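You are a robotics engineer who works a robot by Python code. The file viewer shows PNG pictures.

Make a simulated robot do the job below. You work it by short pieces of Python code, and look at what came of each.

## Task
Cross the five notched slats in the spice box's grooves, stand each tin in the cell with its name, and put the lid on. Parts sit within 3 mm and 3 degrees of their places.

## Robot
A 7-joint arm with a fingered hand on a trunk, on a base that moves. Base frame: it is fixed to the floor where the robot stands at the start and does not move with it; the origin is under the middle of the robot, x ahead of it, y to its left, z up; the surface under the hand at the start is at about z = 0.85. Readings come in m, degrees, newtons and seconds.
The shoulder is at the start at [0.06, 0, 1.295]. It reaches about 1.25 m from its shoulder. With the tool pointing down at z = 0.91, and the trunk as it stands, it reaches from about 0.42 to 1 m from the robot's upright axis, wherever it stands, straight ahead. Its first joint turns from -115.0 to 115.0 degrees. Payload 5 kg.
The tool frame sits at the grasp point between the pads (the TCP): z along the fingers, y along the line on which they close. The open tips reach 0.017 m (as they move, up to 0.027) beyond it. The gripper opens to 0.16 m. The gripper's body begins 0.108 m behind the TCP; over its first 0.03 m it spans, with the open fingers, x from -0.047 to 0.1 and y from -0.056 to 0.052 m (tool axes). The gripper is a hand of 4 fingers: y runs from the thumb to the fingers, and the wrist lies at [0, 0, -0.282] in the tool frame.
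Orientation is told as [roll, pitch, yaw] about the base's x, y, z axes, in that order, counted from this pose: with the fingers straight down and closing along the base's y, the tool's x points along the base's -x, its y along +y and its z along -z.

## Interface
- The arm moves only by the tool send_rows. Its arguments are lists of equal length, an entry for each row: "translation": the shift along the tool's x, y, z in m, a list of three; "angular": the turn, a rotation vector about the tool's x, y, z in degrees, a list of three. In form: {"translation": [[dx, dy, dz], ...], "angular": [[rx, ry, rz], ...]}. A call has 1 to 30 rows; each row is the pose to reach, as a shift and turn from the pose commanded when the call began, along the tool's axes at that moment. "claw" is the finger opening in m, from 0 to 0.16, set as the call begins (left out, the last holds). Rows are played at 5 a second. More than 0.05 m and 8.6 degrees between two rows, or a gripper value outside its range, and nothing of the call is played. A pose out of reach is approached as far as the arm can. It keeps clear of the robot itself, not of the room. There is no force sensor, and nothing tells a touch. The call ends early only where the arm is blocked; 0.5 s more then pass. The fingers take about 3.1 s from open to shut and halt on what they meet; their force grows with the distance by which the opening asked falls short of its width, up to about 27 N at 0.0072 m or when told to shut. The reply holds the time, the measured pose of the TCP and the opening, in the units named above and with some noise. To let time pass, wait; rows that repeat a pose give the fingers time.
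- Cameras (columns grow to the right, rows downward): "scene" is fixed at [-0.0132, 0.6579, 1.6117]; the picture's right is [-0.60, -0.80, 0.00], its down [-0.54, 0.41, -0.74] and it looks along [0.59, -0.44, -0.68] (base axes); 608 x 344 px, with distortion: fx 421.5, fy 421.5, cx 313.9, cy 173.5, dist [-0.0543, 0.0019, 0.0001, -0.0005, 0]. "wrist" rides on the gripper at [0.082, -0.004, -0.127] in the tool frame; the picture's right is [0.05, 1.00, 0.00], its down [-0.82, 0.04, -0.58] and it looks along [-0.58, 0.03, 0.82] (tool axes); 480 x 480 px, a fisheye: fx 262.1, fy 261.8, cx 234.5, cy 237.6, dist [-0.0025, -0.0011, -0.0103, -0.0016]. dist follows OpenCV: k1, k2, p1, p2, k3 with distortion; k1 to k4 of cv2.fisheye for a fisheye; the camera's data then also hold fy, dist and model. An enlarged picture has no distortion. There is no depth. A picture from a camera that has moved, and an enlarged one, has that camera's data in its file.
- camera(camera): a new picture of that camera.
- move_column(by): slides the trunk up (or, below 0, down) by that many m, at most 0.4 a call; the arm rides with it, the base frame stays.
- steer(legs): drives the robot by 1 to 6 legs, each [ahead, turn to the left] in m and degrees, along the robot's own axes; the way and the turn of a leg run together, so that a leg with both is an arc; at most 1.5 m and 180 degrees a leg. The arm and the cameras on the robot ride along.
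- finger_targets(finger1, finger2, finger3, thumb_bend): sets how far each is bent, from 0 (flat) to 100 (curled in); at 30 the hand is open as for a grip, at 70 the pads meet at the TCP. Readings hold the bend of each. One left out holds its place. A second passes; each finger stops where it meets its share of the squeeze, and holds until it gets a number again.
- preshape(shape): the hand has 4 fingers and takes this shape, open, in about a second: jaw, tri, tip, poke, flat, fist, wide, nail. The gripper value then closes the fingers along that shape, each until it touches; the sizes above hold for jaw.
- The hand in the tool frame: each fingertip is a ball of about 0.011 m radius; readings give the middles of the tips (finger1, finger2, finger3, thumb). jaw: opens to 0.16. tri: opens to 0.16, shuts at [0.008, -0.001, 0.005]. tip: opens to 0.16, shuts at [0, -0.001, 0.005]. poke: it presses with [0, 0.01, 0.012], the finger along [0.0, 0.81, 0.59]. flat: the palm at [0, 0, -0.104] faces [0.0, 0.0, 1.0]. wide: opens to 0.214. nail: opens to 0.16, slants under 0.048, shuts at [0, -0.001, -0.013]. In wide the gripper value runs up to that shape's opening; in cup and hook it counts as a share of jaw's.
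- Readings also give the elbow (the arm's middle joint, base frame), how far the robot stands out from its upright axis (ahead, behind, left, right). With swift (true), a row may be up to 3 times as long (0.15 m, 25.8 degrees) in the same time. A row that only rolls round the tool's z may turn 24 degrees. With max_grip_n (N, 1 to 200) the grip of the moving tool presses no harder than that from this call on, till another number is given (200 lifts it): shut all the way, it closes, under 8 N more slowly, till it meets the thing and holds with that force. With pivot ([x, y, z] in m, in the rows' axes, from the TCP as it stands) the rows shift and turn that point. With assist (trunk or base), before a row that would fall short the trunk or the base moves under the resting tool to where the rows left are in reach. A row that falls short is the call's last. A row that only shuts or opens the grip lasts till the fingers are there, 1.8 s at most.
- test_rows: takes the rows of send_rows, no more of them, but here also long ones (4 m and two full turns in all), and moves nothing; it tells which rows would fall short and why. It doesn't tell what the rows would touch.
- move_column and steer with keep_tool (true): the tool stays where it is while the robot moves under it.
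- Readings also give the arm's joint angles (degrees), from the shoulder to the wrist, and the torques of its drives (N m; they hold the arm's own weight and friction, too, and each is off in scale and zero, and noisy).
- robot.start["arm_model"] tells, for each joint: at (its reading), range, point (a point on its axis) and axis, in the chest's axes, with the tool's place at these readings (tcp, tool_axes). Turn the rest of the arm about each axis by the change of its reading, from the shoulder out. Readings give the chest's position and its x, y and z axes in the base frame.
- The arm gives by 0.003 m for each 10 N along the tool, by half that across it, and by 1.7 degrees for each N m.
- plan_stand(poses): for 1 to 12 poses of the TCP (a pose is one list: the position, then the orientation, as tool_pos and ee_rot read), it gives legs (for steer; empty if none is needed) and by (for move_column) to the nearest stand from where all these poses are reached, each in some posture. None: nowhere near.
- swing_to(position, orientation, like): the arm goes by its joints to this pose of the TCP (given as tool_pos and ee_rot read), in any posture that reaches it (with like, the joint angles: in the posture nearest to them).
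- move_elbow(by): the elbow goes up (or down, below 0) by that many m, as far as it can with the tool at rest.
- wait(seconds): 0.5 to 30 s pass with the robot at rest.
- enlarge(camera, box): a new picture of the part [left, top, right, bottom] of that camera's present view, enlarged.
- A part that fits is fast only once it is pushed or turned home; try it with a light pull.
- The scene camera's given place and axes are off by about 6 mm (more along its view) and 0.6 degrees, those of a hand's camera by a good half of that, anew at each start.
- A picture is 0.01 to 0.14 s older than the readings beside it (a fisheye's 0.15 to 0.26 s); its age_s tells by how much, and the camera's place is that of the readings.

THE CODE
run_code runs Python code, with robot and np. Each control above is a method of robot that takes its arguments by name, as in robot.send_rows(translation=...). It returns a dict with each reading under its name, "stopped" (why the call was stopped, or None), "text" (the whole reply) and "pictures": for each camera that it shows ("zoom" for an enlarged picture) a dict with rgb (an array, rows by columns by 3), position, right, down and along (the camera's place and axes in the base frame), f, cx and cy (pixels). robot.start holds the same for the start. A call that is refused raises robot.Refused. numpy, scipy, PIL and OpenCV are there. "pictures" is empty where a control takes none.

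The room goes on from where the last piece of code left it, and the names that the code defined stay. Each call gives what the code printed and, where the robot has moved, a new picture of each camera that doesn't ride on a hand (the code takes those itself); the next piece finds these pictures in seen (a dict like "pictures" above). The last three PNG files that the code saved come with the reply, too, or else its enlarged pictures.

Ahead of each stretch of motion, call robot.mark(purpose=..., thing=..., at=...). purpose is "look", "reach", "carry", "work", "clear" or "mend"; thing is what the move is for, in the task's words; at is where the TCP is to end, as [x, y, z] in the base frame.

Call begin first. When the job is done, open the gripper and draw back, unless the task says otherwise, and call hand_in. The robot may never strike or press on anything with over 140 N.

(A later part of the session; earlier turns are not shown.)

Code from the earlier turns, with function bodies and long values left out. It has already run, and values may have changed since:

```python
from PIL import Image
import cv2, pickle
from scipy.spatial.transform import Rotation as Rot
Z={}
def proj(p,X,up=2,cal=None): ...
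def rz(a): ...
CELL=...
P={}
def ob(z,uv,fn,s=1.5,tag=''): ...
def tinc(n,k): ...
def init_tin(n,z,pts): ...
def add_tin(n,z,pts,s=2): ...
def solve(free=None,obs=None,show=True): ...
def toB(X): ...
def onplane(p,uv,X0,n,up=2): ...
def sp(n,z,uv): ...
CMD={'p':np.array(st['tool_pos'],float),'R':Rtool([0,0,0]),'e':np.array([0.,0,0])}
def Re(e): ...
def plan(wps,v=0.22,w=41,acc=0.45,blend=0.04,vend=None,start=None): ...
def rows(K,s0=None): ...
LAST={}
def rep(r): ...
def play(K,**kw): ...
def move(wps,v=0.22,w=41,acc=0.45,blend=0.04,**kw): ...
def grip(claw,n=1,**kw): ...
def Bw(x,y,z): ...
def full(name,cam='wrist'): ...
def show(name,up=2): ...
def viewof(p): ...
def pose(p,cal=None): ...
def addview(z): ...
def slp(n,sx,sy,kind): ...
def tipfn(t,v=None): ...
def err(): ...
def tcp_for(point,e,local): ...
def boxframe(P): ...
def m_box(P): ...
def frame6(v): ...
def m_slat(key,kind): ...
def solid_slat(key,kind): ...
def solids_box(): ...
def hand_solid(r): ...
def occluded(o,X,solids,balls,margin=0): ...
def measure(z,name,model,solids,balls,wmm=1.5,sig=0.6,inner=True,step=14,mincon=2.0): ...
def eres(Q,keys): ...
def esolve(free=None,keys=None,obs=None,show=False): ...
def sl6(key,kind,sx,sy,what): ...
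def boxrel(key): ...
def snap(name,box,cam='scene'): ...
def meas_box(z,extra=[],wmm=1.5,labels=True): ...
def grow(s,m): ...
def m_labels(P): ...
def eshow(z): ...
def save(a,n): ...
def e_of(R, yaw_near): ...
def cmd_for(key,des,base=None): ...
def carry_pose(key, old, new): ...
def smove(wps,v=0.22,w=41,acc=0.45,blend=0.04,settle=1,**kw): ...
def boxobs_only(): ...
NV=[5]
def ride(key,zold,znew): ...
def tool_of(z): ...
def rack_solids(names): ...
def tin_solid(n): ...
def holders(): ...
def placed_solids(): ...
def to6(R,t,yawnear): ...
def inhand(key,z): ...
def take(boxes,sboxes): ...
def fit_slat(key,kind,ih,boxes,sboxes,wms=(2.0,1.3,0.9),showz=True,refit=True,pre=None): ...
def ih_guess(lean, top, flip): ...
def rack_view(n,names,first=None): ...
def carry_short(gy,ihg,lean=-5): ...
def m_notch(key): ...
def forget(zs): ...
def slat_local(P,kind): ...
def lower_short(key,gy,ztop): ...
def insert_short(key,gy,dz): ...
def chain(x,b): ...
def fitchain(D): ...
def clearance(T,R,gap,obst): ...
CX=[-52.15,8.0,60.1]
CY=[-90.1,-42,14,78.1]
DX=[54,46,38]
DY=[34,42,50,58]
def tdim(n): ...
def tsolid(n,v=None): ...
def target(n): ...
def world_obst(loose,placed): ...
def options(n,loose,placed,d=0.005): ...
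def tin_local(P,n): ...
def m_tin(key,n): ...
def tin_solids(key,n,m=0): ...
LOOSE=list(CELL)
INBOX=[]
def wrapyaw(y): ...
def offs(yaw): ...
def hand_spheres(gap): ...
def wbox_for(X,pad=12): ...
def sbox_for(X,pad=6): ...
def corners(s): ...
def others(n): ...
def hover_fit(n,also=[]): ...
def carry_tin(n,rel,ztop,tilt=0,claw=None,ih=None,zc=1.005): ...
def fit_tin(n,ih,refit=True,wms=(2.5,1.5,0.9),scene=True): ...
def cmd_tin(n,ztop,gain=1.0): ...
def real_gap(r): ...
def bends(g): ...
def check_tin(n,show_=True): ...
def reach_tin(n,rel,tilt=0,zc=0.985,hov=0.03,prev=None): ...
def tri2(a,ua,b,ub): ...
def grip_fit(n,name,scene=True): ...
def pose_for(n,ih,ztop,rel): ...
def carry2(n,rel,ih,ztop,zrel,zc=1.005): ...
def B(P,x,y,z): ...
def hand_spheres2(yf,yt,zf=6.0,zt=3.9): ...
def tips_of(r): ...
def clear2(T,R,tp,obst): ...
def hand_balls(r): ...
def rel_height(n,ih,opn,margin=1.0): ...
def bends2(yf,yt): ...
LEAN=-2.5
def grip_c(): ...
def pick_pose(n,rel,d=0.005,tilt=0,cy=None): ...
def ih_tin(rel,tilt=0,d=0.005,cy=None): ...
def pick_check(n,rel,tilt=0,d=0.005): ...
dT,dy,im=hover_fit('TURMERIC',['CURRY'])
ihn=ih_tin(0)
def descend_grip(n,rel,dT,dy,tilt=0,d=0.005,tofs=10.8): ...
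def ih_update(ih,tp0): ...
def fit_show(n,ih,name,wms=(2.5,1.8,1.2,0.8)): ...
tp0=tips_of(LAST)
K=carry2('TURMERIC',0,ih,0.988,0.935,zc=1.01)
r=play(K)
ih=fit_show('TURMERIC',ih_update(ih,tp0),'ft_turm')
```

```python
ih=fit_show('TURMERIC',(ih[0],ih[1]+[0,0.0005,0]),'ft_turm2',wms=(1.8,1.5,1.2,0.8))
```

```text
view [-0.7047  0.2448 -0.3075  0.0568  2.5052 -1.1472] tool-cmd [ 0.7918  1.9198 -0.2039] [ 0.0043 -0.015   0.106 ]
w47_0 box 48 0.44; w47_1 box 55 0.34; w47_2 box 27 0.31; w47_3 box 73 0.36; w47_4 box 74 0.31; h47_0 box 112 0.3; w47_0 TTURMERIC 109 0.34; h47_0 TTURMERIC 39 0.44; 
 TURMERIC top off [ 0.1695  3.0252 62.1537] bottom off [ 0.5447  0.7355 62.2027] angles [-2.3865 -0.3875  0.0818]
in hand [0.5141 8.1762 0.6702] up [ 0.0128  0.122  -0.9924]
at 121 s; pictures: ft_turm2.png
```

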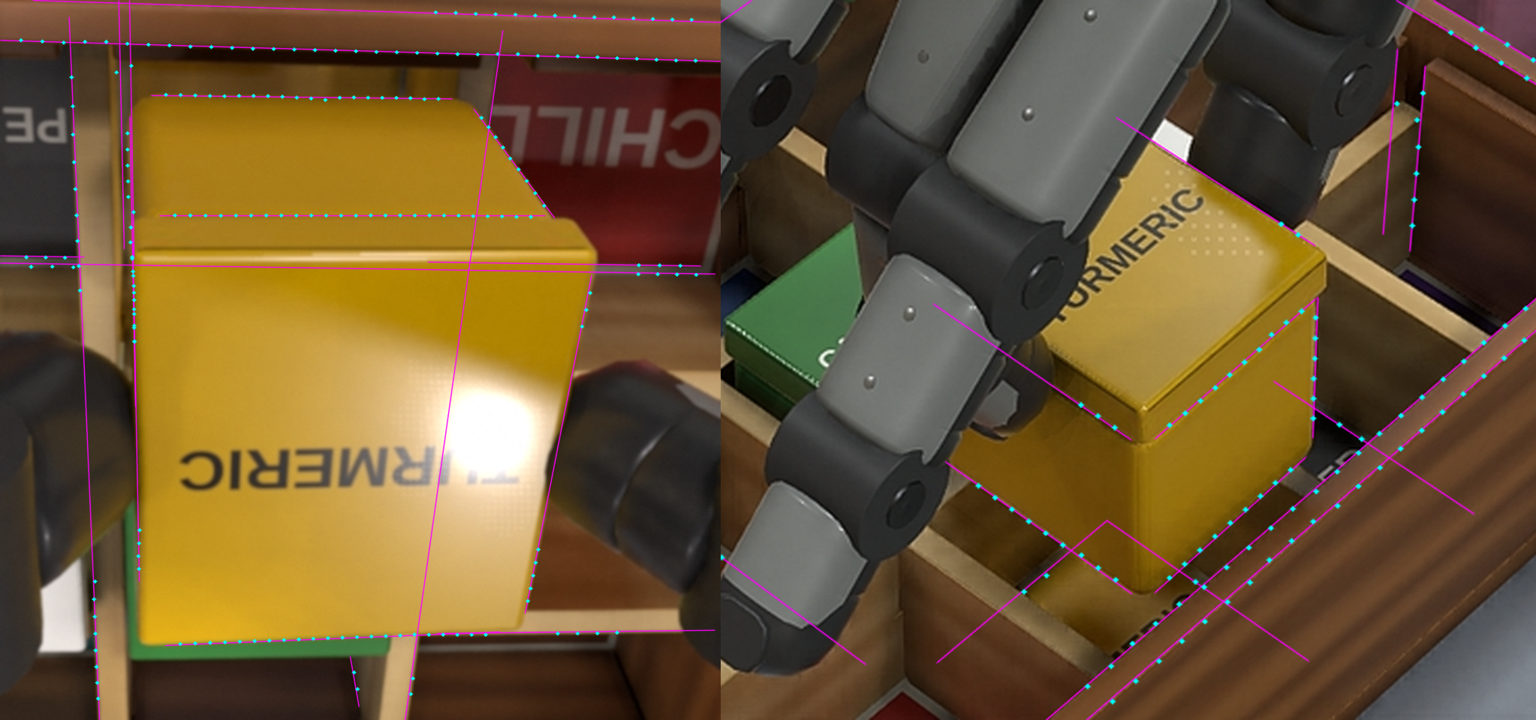

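```python
def lower_tin(n,ih,opn,off=(0,0),margin=1.0,zmid=None):
    zt=rel_height(n,ih,opn,margin);z0=P['T'+n][2]
    o=np.r_[off[0],off[1],0]/1000@rz(P['box'][2]).T
    pa,ea=cmd_tin(n,zmid or z0-0.003);pb,eb=cmd_tin(n,zt);print('shift',(pa+o-CMD['p'])*1000,ea-CMD['e'])
    return smove([(pa+o,ea),(pb+o,eb)],v=0.06,w=12,acc=0.2,blend=0.002,settle=1)
opn=(44.8,38)
r=lower_tin('TURMERIC',ih,opn,off=(0,-0.5))
ih=fit_show('TURMERIC',ih,'ft_turm3',wms=(1.8,1.2,0.8))
```

```text
release top z 933.7 drop 7.6 (1.1, 'PS2', 'th')
shift [ 0.4483 -3.5007 -3.4103] [-2.3846  0.3995 -0.0905]
t 122.4 stopped None pos [0.4662, 0.2655, 0.933] err mm [ 0.3  1.3 -0.5] rot err [-0.09  0.03  0.15] gap 0.1443
  bend [0.0, 54.0, 0.0, 61.0] tips [[30.2, 125.1, -16.3], [-0.4, 40.5, 7.9], [-30.3, 126.3, -16.1], [0.2, -29.1, 3.0]] q [-11.7, 41.1, 19.7, 130.2, -32.3, 10.8, -41.4] tq [0.68, -33.91, 5.1, -3.5, -0.24, 0.07, 0.01]
view [-0.4765  0.1961  1.7145  0.5745  0.9606 -0.4916] tool-cmd [0.8699 2.395  0.7573] [ 0.0033  0.1065 -0.2491]
w48_0 box 69 0.31; w48_1 box 58 0.34; w48_2 box 33 0.41; w48_3 box 75 0.32; w48_4 box 64 0.16; h48_0 box 92 0.4; w48_0 TTURMERIC 75 0.24; h48_0 TTURMERIC 14 0.61; 
 TURMERIC top off [0.563  0.0506 7.8542] bottom off [0.7078 0.0789 7.8544] angles [ 0.0307 -0.1507 -0.4341]
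in hand [0.1542 8.1998 1.3183] up [ 0.0176  0.1218 -0.9924]
at 122 s; pictures: scene, ft_turm3.png
```

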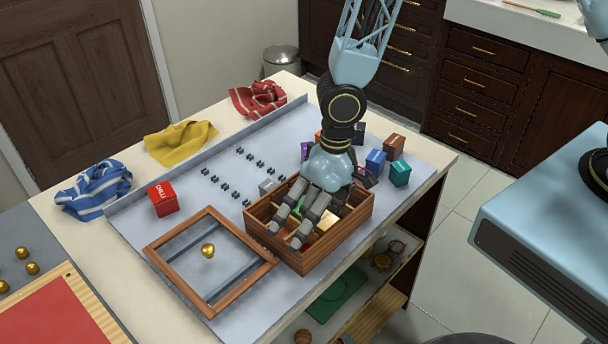

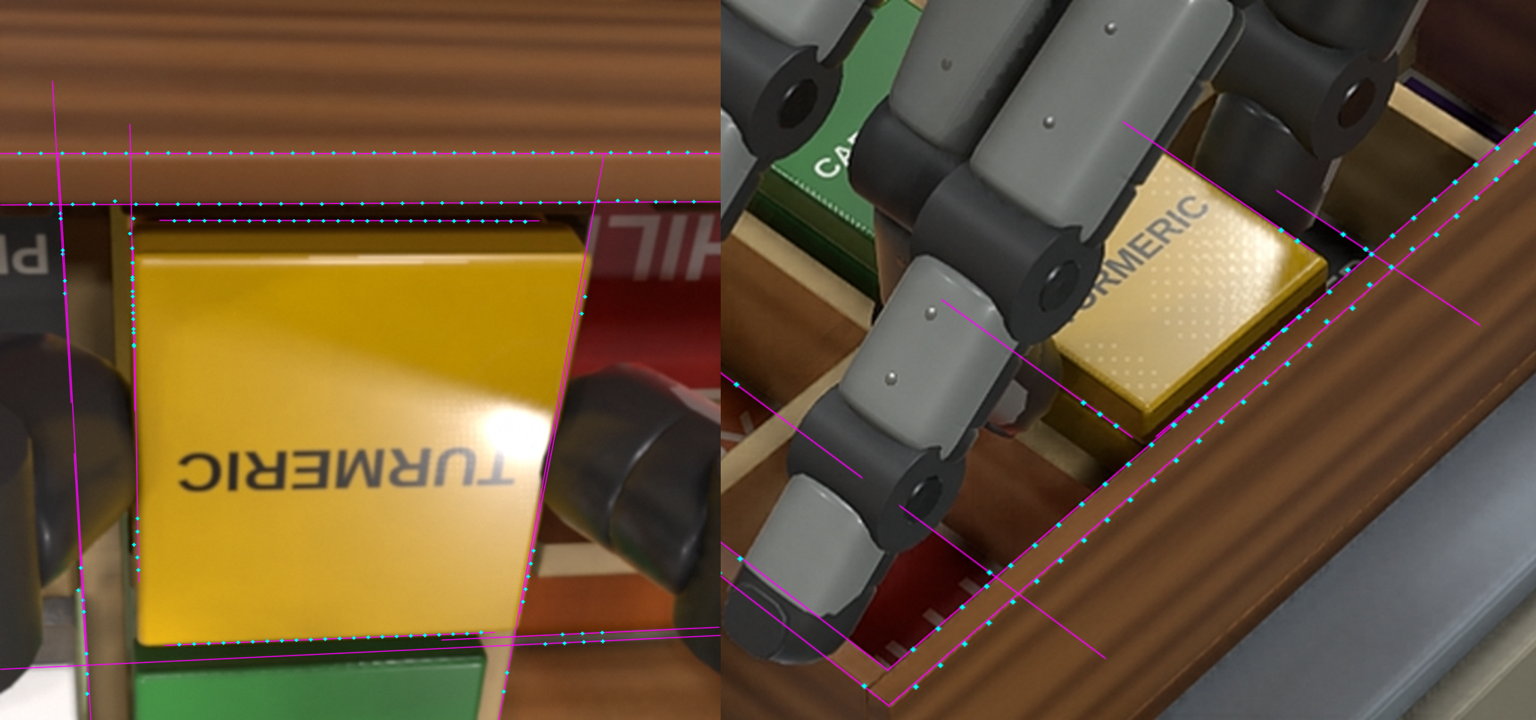

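```python
def release(n,opn):
    robot.mark(purpose='clear',thing=n.lower()+' tin',at=[float(CMD['p'][0]),float(CMD['p'][1]),0.985])
    r=robot.finger_targets(**bends2(*opn));rep(r);print(real_gap(r))
    check_tin(n)
release('TURMERIC',opn)
```

```text
t 123.3 stopped None pos [0.4662, 0.2653, 0.9335] err mm [0.3 1.1 0. ] rot err [-0.1  -0.08  0.23] gap 0.1538
  bend [0.0, 53.0, 0.0, 57.0] tips [[30.2, 125.1, -16.3], [-0.2, 44.7, 6.6], [-30.3, 126.3, -16.1], [-0.1, -37.7, 3.5]] q [-11.7, 41.0, 19.7, 130.2, -32.3, 10.8, -41.4] tq [1.16, -31.9, 5.7, -3.74, -0.05, 0.1, -0.17]
0.0604
tool-cmd [ 0.82    2.3307 -0.3136] tcp z 0.9331859158973748
w49_0 TTURMERIC 71 0.51; h49_0 TTURMERIC 15 0.56; 
 TURMERIC OFF [-0.1826  0.5479  0.767 ] angles [ 0.2375  0.0083 -0.1637]
at 123 s; pictures: scene, chk39.png
```

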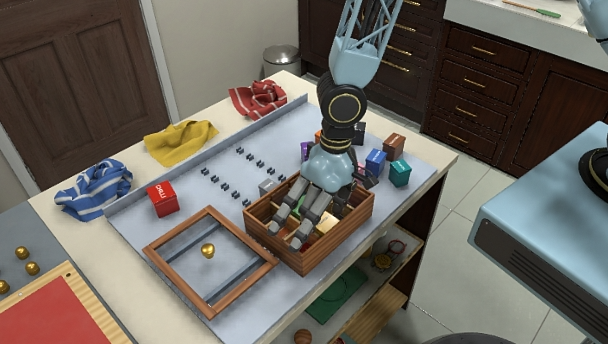

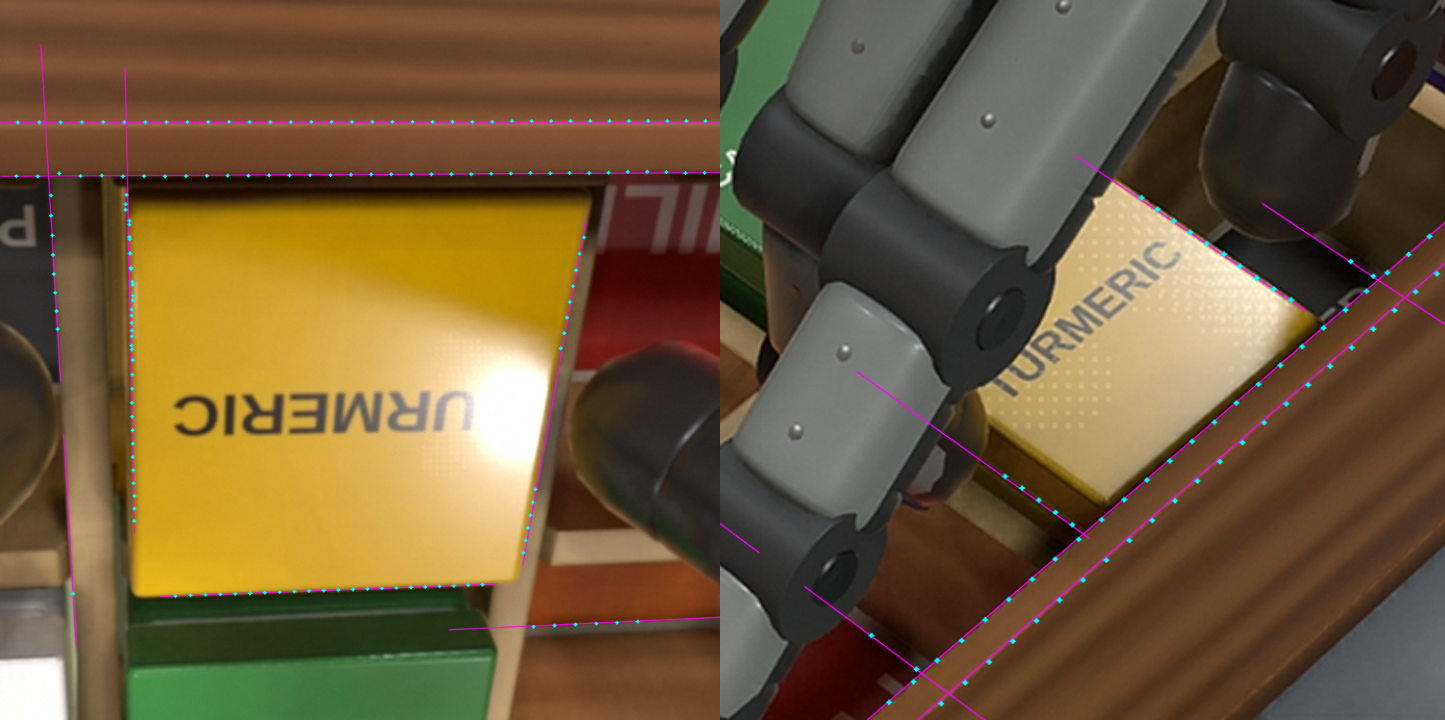

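```python
def pick_pose(n,rel,d=0.005,tilt=0,cy=None):
    w=tdim(n)[0 if abs(rel)==90 else 1];cy=grip_c() if cy is None else cy
    e=np.array([LEAN,tilt,wrapyaw(np.degrees(P['T'+n][5])+rel)])
    return tcp_for(P['T'+n][:3]-[0,0,d],e,[0.0004,cy+0.0016,0.006]),e,w
def ih_tin(rel,tilt=0,d=0.005,cy=None):
    cy=grip_c() if cy is None else cy
    R=Re([LEAN,tilt,rel]);return R.T,np.array([0.0004,cy+0.0016,0.006])+R.T@[0,0,d]
def go_pick(n,rel,tilt=0,also=[],**kw):
    pick_check(n,rel,tilt)
    K=reach_tin(n,rel,tilt,**kw);tr=robot.test_rows(**rows(K[:30]))['text']
    if not tr.startswith('every row'): print(tr);return None
    r=play(K)
    dT,dy,im=hover_fit(n,also)
    save(cv2.resize(im,None,fx=0.7,fy=0.7),'hv_'+n.lower());pick_check(n,rel,tilt)
    return dT,dy
dT,dy=go_pick('PEPPER',0,also=['CINNAMON','MUSTARD'])
```

```text
PEPPER [ 0.6983 -0.0245  0.9192] [-2.5     0.     43.1547] w 0.042 gap 0.0604 [(15.5, 'MUSTARD', 'f1'), (27.4, 'CURRY', 'f2'), (27.9, 'MACE', 'f1')]
rows 16
t 126.6 stopped None pos [0.6956, -0.0264, 0.9486] err mm [-1.7 -0.2 -1.2] rot err [-0.    0.2   0.06] gap 0.1538
  bend [0.0, 53.0, 0.0, 57.0] tips [[30.2, 125.1, -16.3], [0.2, 45.1, 6.3], [-30.3, 126.3, -16.1], [-0.1, -37.7, 3.5]] q [29.5, 52.0, 35.3, 105.7, -43.3, 38.8, -101.8] tq [0.3, -40.14, 9.21, -7.46, -0.23, 0.47, -0.09]
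PEPPER moved [ 2.174   0.6247 -0.0214] 0.8775265099249074 res 0.3483438095447102
CINNAMON moved [ 1.9483  0.737  -0.0055] 0.46141437544772773 res 0.4194454016415241
MUSTARD moved [ 2.5066  0.4528 -0.0103] 0.617424725255095 res 0.5048198620841644
tool-cmd [ 1.877   1.4941 -1.1932] [-0.0228  0.1217 -0.0805]
PEPPER [ 0.7007 -0.0239  0.9191] [-2.5     0.     44.0322] w 0.042 gap 0.0608 [(14.5, 'MUSTARD', 'f1'), (25.9, 'CURRY', 'f2'), (28.9, 'MACE', 'f1')]
at 127 s; pictures: scene
```

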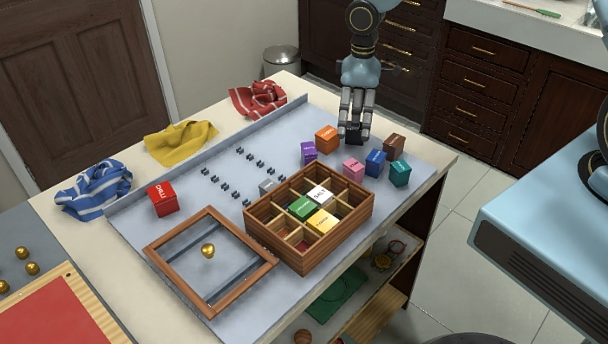

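View /workdir/runs/start0/hv_pepper.png

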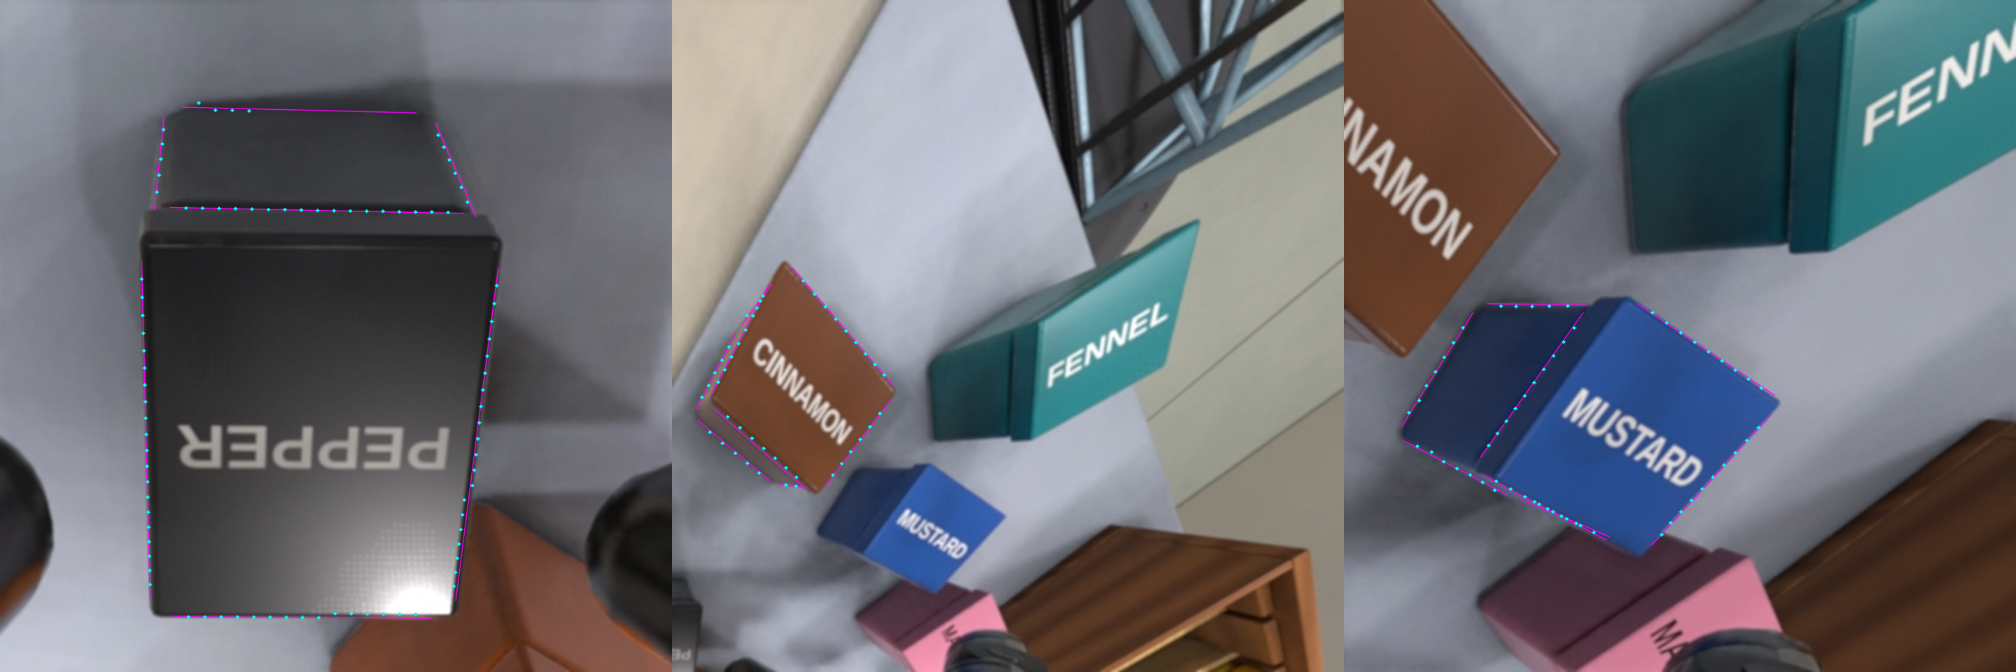

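```python
for m in ['CINNAMON','MUSTARD']: P['T'+m][:2]-=[0.002,0.0005]
ihn=ih_tin(0)
r,w=descend_grip('PEPPER',0,dT,dy,tofs=11.3)
ih=grip_fit('PEPPER','gf_pepper');print(ihn)
```

```text
t 127.9 stopped None pos [0.699, -0.0266, 0.9173] err mm [ 0.2 -1.2 -2.1] rot err [-0.1   0.29  0.23] gap 0.1538
  bend [0.0, 53.0, 0.0, 57.0] tips [[30.2, 125.1, -16.3], [0.2, 45.1, 6.3], [-30.3, 126.3, -16.1], [-0.1, -37.7, 3.5]] q [28.1, 54.6, 33.5, 104.7, -45.0, 37.1, -101.4] tq [0.37, -41.29, 9.06, -7.87, -0.01, 0.73, -0.04]
t 129.1 stopped None pos [0.6987, -0.0262, 0.9176] err mm [-0.1 -0.8 -1.8] rot err [-0.1   0.09  0.32] gap 0.1445
  bend [0.0, 58.0, 0.0, 62.0] tips [[30.2, 125.1, -16.3], [-0.4, 34.2, 7.7], [-30.3, 126.3, -16.1], [-0.4, -28.3, 3.4]] q [28.1, 54.6, 33.5, 104.7, -44.9, 37.1, -101.4] tq [1.45, -40.63, 9.45, -7.65, -0.19, 0.54, -0.01]
real gap 40.5 w 42.0 centre 3.700000000000003 -> 2.950000000000003
w51_0 TPEPPER 81 0.68; h51_0 TPEPPER 11 0.48; 
moved [-1.6351 -0.9875  0.4815] [-0.8969  1.6917 -0.3166]
in hand [ 1.1524  4.6688 -1.0515] up [-0.0267  0.0607 -0.9978]
(array([[-1.    ,  0.    ,  0.    ],
       [ 0.    ,  0.999 ,  0.0436],
       [ 0.    ,  0.0436, -0.999 ]]), array([0.0004, 0.0055, 0.001 ]))
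at 129 s; pictures: scene, gf_pepper.png
```

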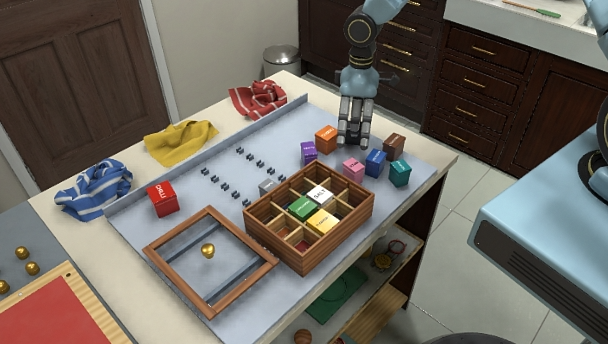

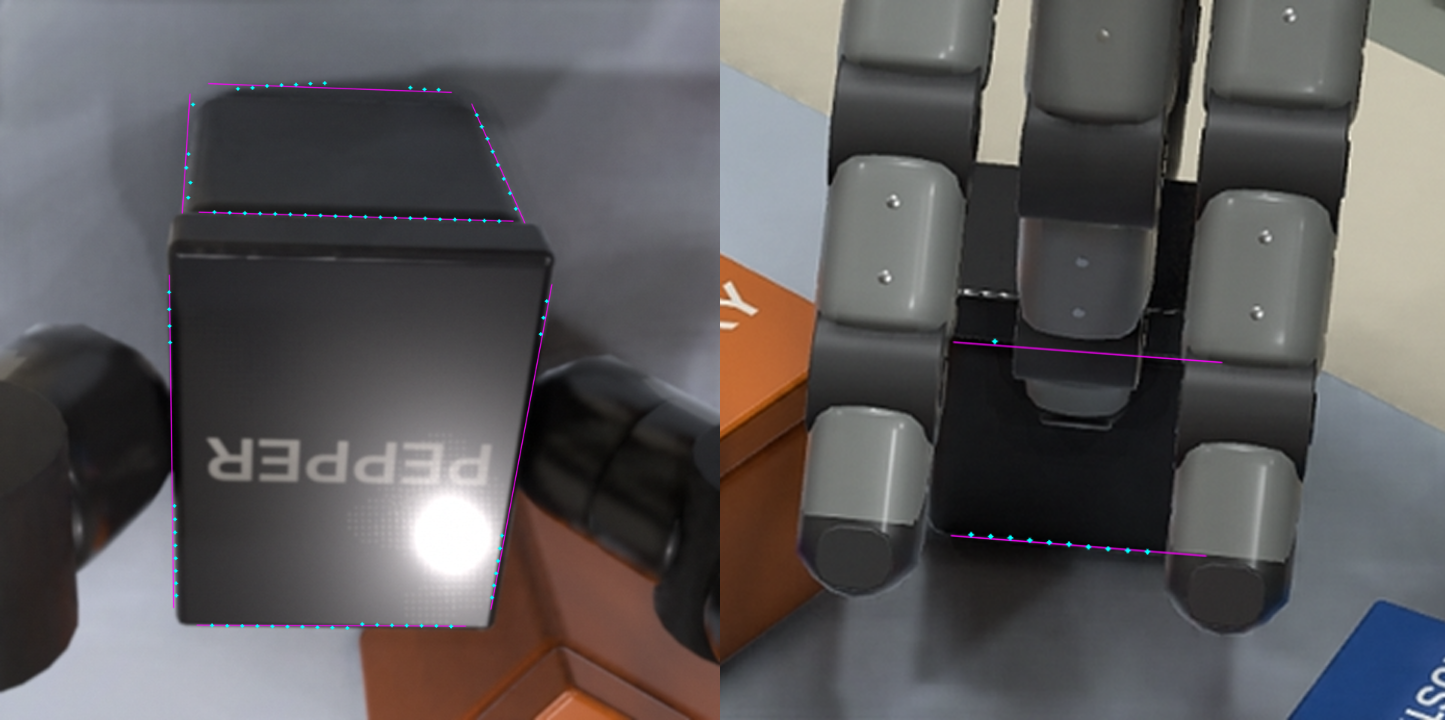

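```python
def depitch(ih,tilt=0):
    u=ih[0][:,2];ref=Re([0,tilt,0]).T[:,2];a=np.arctan2(u[0],-u[2])-np.arctan2(ref[0],-ref[2])
    Rn=Rot.from_rotvec([0,a,0]).as_matrix()@ih[0];return Rn,ih[1]
ih=depitch(ih);print(ih[0][:,2]);tp0=tips_of(LAST)
LOOSE.remove('PEPPER')
K=carry2('PEPPER',0,ih,0.988,0.944,zc=1.01)
r=play(K);print(real_gap(r))
ih=fit_show('PEPPER',ih_update(ih,tp0),'ft_pepper')
```

```text
[-0.      0.0607 -0.9982]
rows 16 hover [0.4756 0.2135 0.9873] [-3.4778  0.     10.479 ]
t 132.4 stopped None pos [0.4753, 0.2161, 0.9864] err mm [-0.3  2.6 -0.9] rot err [-0.02  0.1  -0.01] gap 0.1446
  bend [0.0, 58.0, 0.0, 62.0] tips [[30.2, 125.1, -16.3], [-0.4, 34.1, 7.1], [-30.3, 126.3, -16.1], [-0.4, -28.3, 3.4]] q [-3.9, 33.6, 24.4, 132.9, -33.5, 18.0, -43.9] tq [0.88, -30.37, 4.93, -4.66, -0.32, 0.24, -0.13]
0.0404
in-hand shift -0.05000000000000071 -0.2999999999999998 -0.5652931631262159
view [-1.1837 -0.3473 -0.5279  0.0982  1.266  -2.417 ] tool-cmd [ 0.6787  2.0605 -0.9234] [-0.0166  0.158  -0.0566]
w52_0 box 66 0.79; w52_1 box 33 0.27; w52_2 box 40 0.35; w52_3 box 63 0.38; w52_4 box 76 0.23; h52_0 box 73 0.3; w52_0 TPEPPER 90 0.72; h52_0 TPEPPER 34 0.24; 
 PEPPER top off [ 0.1524 -0.3155 61.0175] bottom off [ 0.6388  0.1151 61.0213] angles [ 0.4454 -0.5094  0.3526]
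in hand [ 0.7567  3.9065 -0.5347] up [ 0.0116  0.0531 -0.9985]
at 132 s; pictures: scene, ft_pepper.png
```

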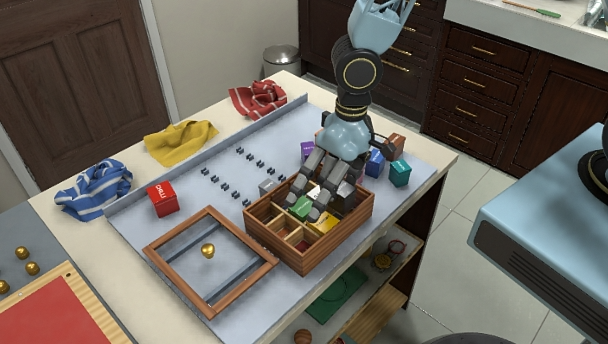

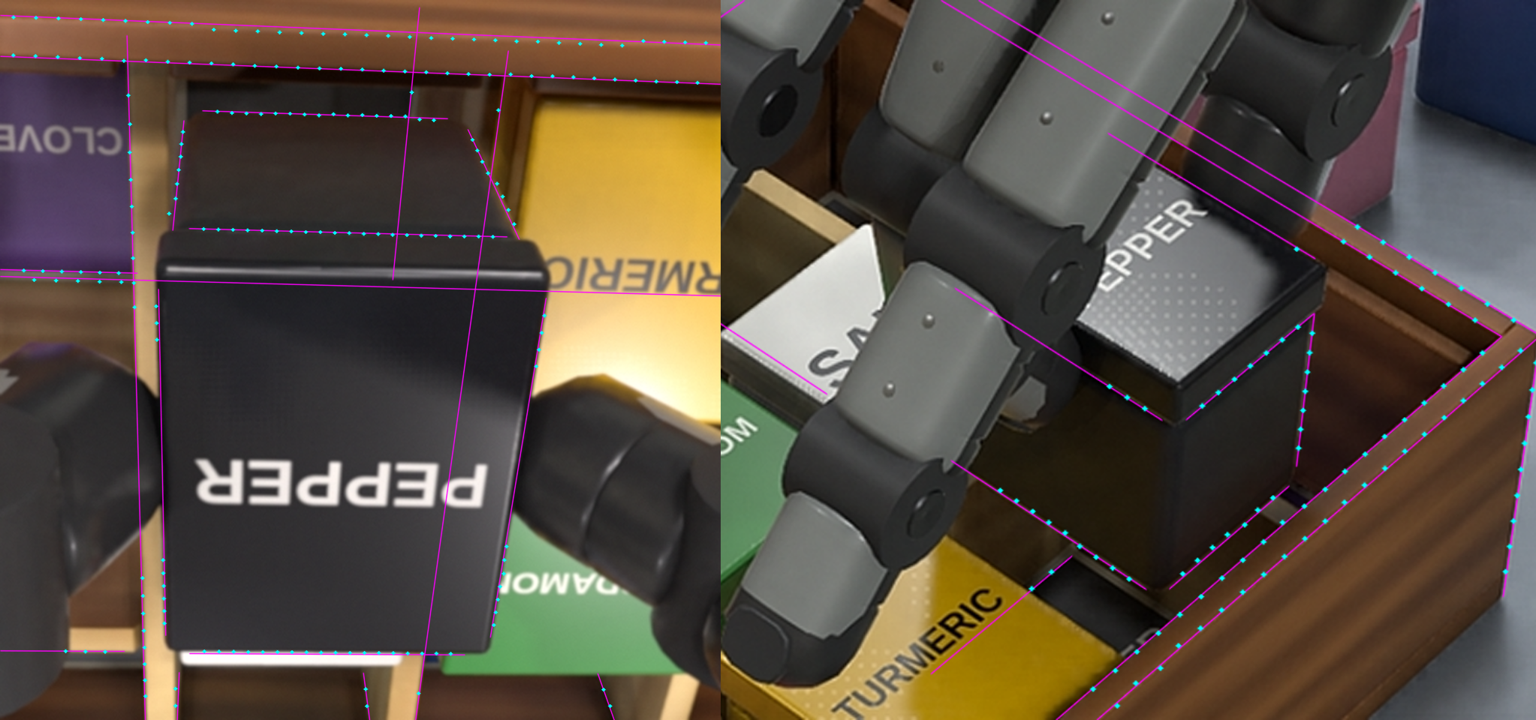

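```python
opn=(41.5,39.0)
r=lower_tin('PEPPER',ih,opn,off=(0,0),zmid=0.98)
ih=fit_show('PEPPER',ih,'ft_pepper2',wms=(1.8,1.2,0.8))
```

```text
release top z 944.2 drop 18.1 (1.1, 'in TURMERIC', 'f2')
shift [-0.2403  0.2803 -7.0699] [ 0.4469  0.5084 -0.368 ]
t 134.0 stopped None pos [0.4752, 0.2144, 0.9435] err mm [-0.2  0.6 -0.9] rot err [-0.07 -0.01  0.12] gap 0.1446
  bend [0.0, 58.0, 0.0, 62.0] tips [[30.2, 125.1, -16.3], [-0.4, 34.1, 7.1], [-30.3, 126.3, -16.1], [-0.4, -28.3, 3.4]] q [-9.3, 38.3, 18.1, 132.0, -36.5, 13.4, -40.5] tq [0.04, -33.05, 4.32, -4.59, -0.17, 0.04, -0.07]
view [-1.8024  0.4938  0.8317  0.7252 -1.0765 -0.1936] tool-cmd [0.9315 1.5418 0.9597] [ 0.0386 -0.09   -0.1683]
w53_0 box 64 0.32; w53_1 box 32 0.27; w53_2 box 37 0.32; w53_3 box 66 0.52; w53_4 box 82 0.55; h53_0 box 78 0.38; w53_0 TPEPPER 68 0.26; h53_0 TPEPPER 14 2.48; 
 PEPPER top off [ 0.4249 -0.671  19.3768] bottom off [ 0.7259 -0.798  19.3778] angles [-0.1303 -0.3143 -0.3552]
in hand [0.4835 3.7444 0.0832] up [ 0.0127  0.0555 -0.9984]
at 134 s; pictures: scene, ft_pepper2.png
```

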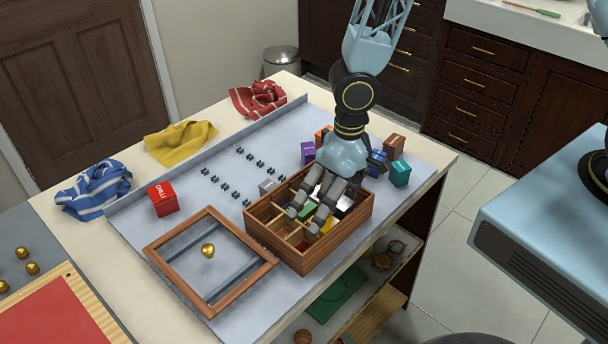

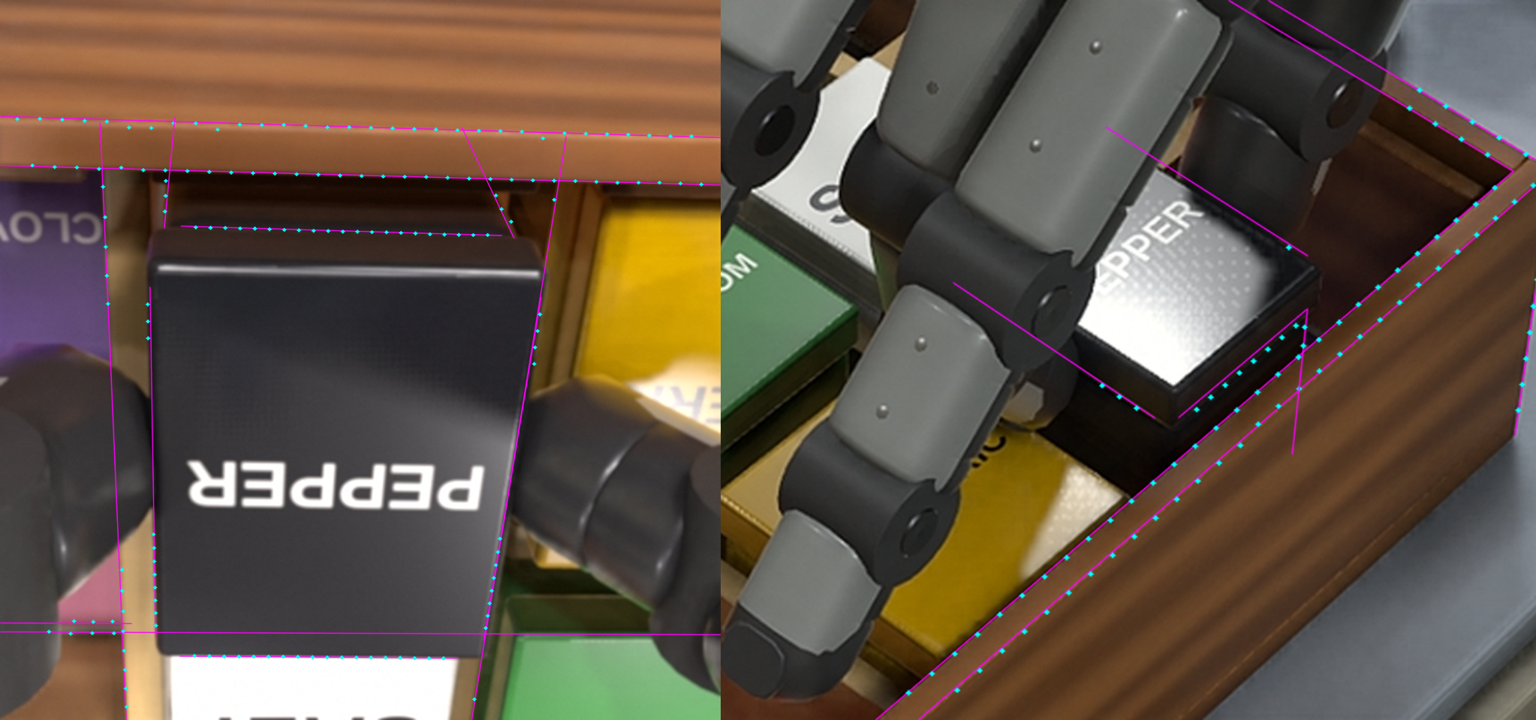

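```python
release('PEPPER',opn)
```

```text
t 135.0 stopped None pos [0.4751, 0.2143, 0.9439] err mm [-0.3  0.5 -0.5] rot err [-0.07 -0.01  0.12] gap 0.1557
  bend [0.0, 54.0, 0.0, 56.0] tips [[30.2, 125.1, -16.3], [-0.4, 42.5, 6.9], [-30.3, 126.3, -16.1], [-0.2, -40.9, 4.1]] q [-9.3, 38.2, 18.1, 132.0, -36.5, 13.4, -40.5] tq [0.09, -31.94, 5.11, -4.44, -0.19, 0.31, -0.1]
0.0614
tool-cmd [0.8272 1.513  0.1347] tcp z 0.9445319404745611
w54_0 TPEPPER 83 0.41; h54_0 TPEPPER 15 0.88; 
 PEPPER OFF [ 2.8565 -1.4464 -0.0117] angles [ 0.0112  0.465  -0.0229]
at 135 s; pictures: scene, chk44.png
```

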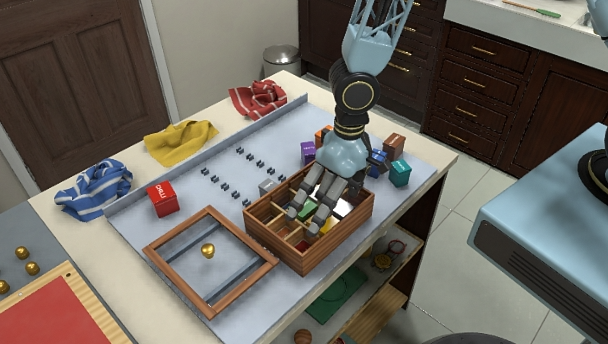

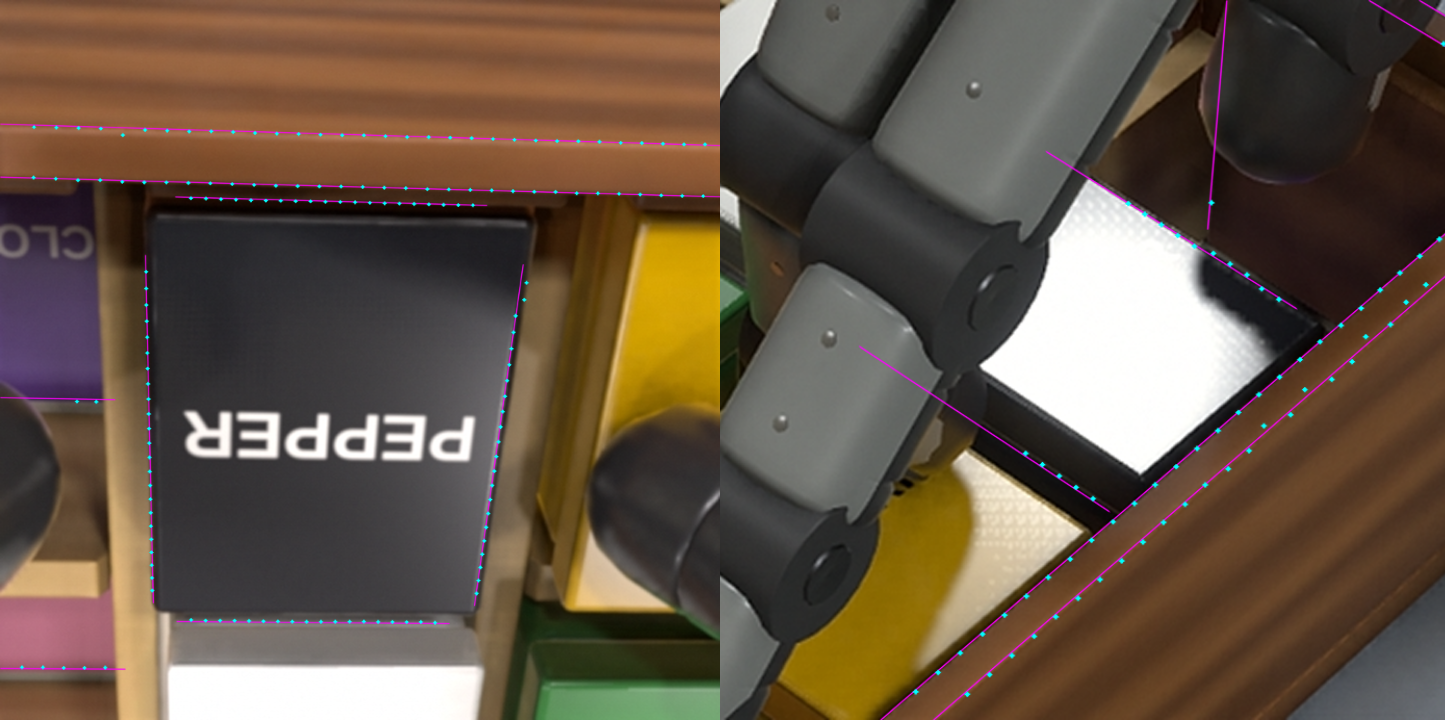

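```python
def rectify(z,cx,cy,hx,hy,zp=926.1,res=8,rects=None):
    # picture up = box +x, picture left = box +y
    us=np.arange(int(2*hy*res));vs=np.arange(int(2*hx*res));Y=cy+hy-(us+.5)/res;X=cx+hx-(vs+.5)/res
    XX,YY=np.meshgrid(X,Y,indexing='ij');b=P['box'];W=np.c_[XX.ravel(),YY.ravel(),np.zeros(XX.size)]/1000@rz(b[2]).T+[b[0],b[1],zp/1000]
    q=proj(Z[z],W,1).reshape(len(X),len(Y),2).astype(np.float32)
    im=cv2.remap(Z[z]['rgb'],q[...,0],q[...,1],cv2.INTER_CUBIC)
    im=(255*(im/255.)**0.75).astype(np.uint8)
    f=lambda x,y:(int(round(((cy+hy-y)*res-.5)*16)),int(round(((cx+hx-x)*res-.5)*16)))
    for n in (CELL if rects is None else rects):
        i,j=CELL[n];a,b_=DX[i]/2,DY[j]/2
        for sx in(-1,1):
            for sy in(-1,1):
                for t0,t1 in((0.55,1),):
                    cv2.line(im,f(CX[i]+sx*a,CY[j]+sy*b_*t0),f(CX[i]+sx*a,CY[j]+sy*b_*t1),(255,0,255),1,cv2.LINE_AA,4)
                    cv2.line(im,f(CX[i]+sx*a*t0,CY[j]+sy*b_),f(CX[i]+sx*a*t1,CY[j]+sy*b_),(255,0,255),1,cv2.LINE_AA,4)
    return im
def rect_tin(n,name):
    i,j=CELL[n];a=rectify('w%d_0'%(NV[0]+10),CX[i],CY[j],36,36,res=10);b=rectify('h%d_0'%(NV[0]+10),CX[i],CY[j],36,36,res=10)
    save(np.hstack([a,b]),name)
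rect_tin('PEPPER','rc_pepper')
```

```text
at 135 s; pictures: rc_pepper.png
```

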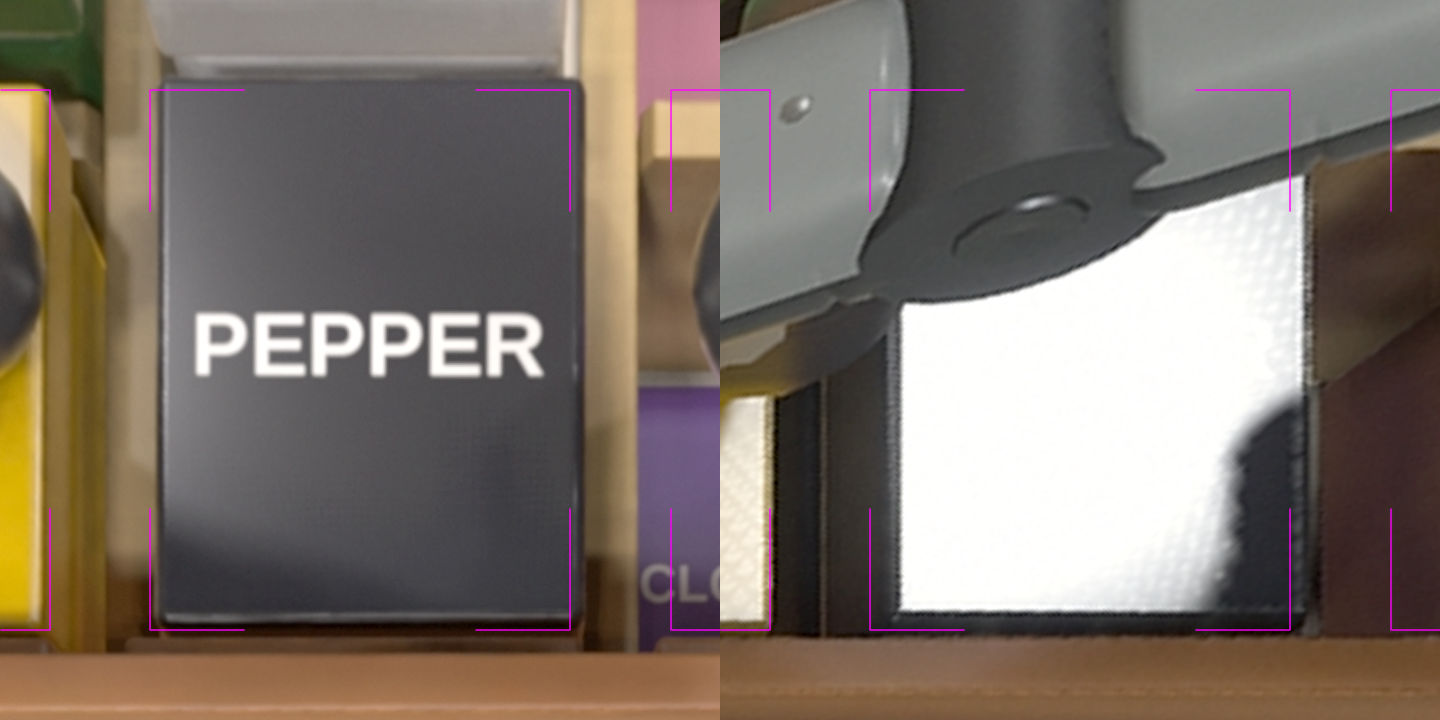

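```python
def set_off(n,dx,dy,dyaw=0): t=target(n);t[:3]+=rz(P['box'][2])@[dx/1000,dy/1000,0];t[5]+=np.radians(dyaw);P['T'+n]=t
set_off('PEPPER',1.2,-1.4)
def go_pick(n,rel,tilt=0,also=[],minclr=2.5,**kw):
    des,e,w=pick_pose(n,rel,tilt=tilt);c=clear2(des,Re(e),tips_of(LAST),world_obst([m for m in LOOSE if m!=n],INBOX));print(n,des,e,c)
    if c[0][0]<minclr: print('too close');return None,None
    K=reach_tin(n,rel,tilt,**kw);tr=robot.test_rows(**rows(K[:30]))['text']
    if not tr.startswith('every row'): print(tr);return None,None
    r=play(K)
    dT,dy,im=hover_fit(n,also);s=min(0.75,1500/im.shape[1])
    save(cv2.resize(im,None,fx=s,fy=s,interpolation=cv2.INTER_AREA),'hv_'+n.lower());pick_check(n,rel,tilt)
    return dT,dy
dT,dy=go_pick('MACE',-90)
```

```text
MACE [0.5737 0.0945 0.9193] [-2.5     0.     92.6081] [(7.2, 'box', 'f3'), (7.2, 'box', 'f3'), (15.6, 'box', 'f3')]
rows 17
t 138.5 stopped None pos [0.5728, 0.0925, 0.949] err mm [ 0.1 -0.3 -0.9] rot err [-0.1  -0.    0.11] gap 0.1558
  bend [0.0, 54.0, 0.0, 56.0] tips [[30.2, 125.1, -16.3], [-0.3, 42.9, 6.1], [-30.3, 126.3, -16.1], [-0.2, -40.9, 4.1]] q [24.5, 48.6, 41.8, 122.7, -59.0, 35.4, -121.3] tq [0.08, -34.75, 9.78, -4.93, -0.13, 0.46, 0.0]
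MACE moved [0.9276 0.4761 0.1137] 0.22453929703858702 res 0.6100043221201012
tool-cmd [ 1.0511  1.7707 -0.9785] [-0.0062  0.0081 -0.1276]
MACE [0.5748 0.095  0.9194] [-2.5     0.     92.8327] w 0.046 gap 0.0618 [(7.2, 'box', 'f3'), (7.2, 'box', 'f3'), (15.4, 'box', 'f3')]
at 139 s; pictures: scene, hv_mace.png
```

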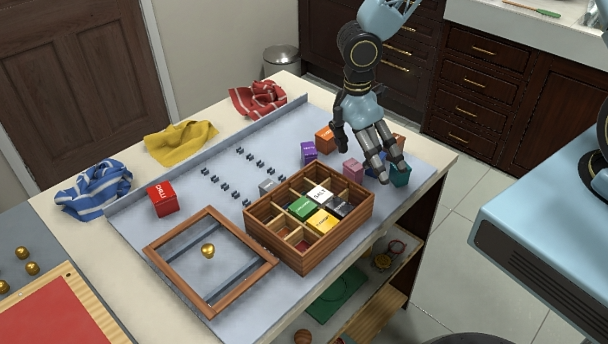

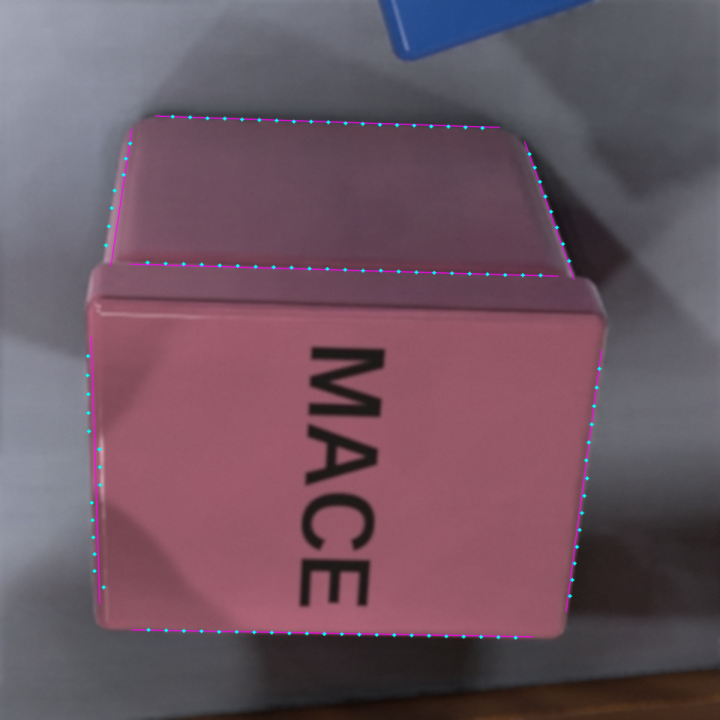

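```python
ihn=ih_tin(-90,d=0.0045)
r,w=descend_grip('MACE',-90,dT,dy,d=0.0045,tofs=10.8)
ih=grip_fit('MACE','gf_mace');print(ihn)
```

```text
t 139.8 stopped None pos [0.5733, 0.0928, 0.9188] err mm [-0.4 -0.4 -1.4] rot err [-0.1  -0.02  0.56] gap 0.1558
  bend [0.0, 54.0, 0.0, 56.0] tips [[30.2, 125.1, -16.3], [-0.3, 42.9, 6.1], [-30.3, 126.3, -16.1], [-0.2, -40.9, 4.1]] q [22.2, 51.1, 38.7, 121.9, -62.1, 33.2, -118.8] tq [0.55, -34.93, 9.08, -4.52, -0.1, 0.41, -0.06]
t 141.0 stopped None pos [0.5731, 0.093, 0.9189] err mm [-0.6 -0.2 -1.3] rot err [-0.1  -0.02  0.46] gap 0.1504
  bend [0.0, 59.0, 0.0, 59.0] tips [[30.2, 125.1, -16.3], [0.4, 33.0, 7.5], [-30.3, 126.3, -16.1], [-0.5, -34.6, 3.2]] q [22.2, 51.0, 38.7, 122.0, -62.1, 33.2, -118.8] tq [1.14, -35.14, 9.34, -4.55, 0.05, 0.57, -0.13]
real gap 45.599999999999994 w 46.0 centre 1.0 -> -0.8000000000000007
w56_0 TMACE 101 0.27; h56_0 TMACE 20 0.39; 
moved [1.1147 0.5437 2.0258] [-0.234  -0.9982  0.1479]
in hand [0.6715 1.4349 0.7647] up [ 0.0026  0.0272 -0.9996]
(array([[-0.    ,  1.    ,  0.    ],
       [ 0.999 ,  0.    ,  0.0436],
       [ 0.0436,  0.    , -0.999 ]]), array([0.0004, 0.0028, 0.0015]))
at 141 s; pictures: scene, gf_mace.png
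```

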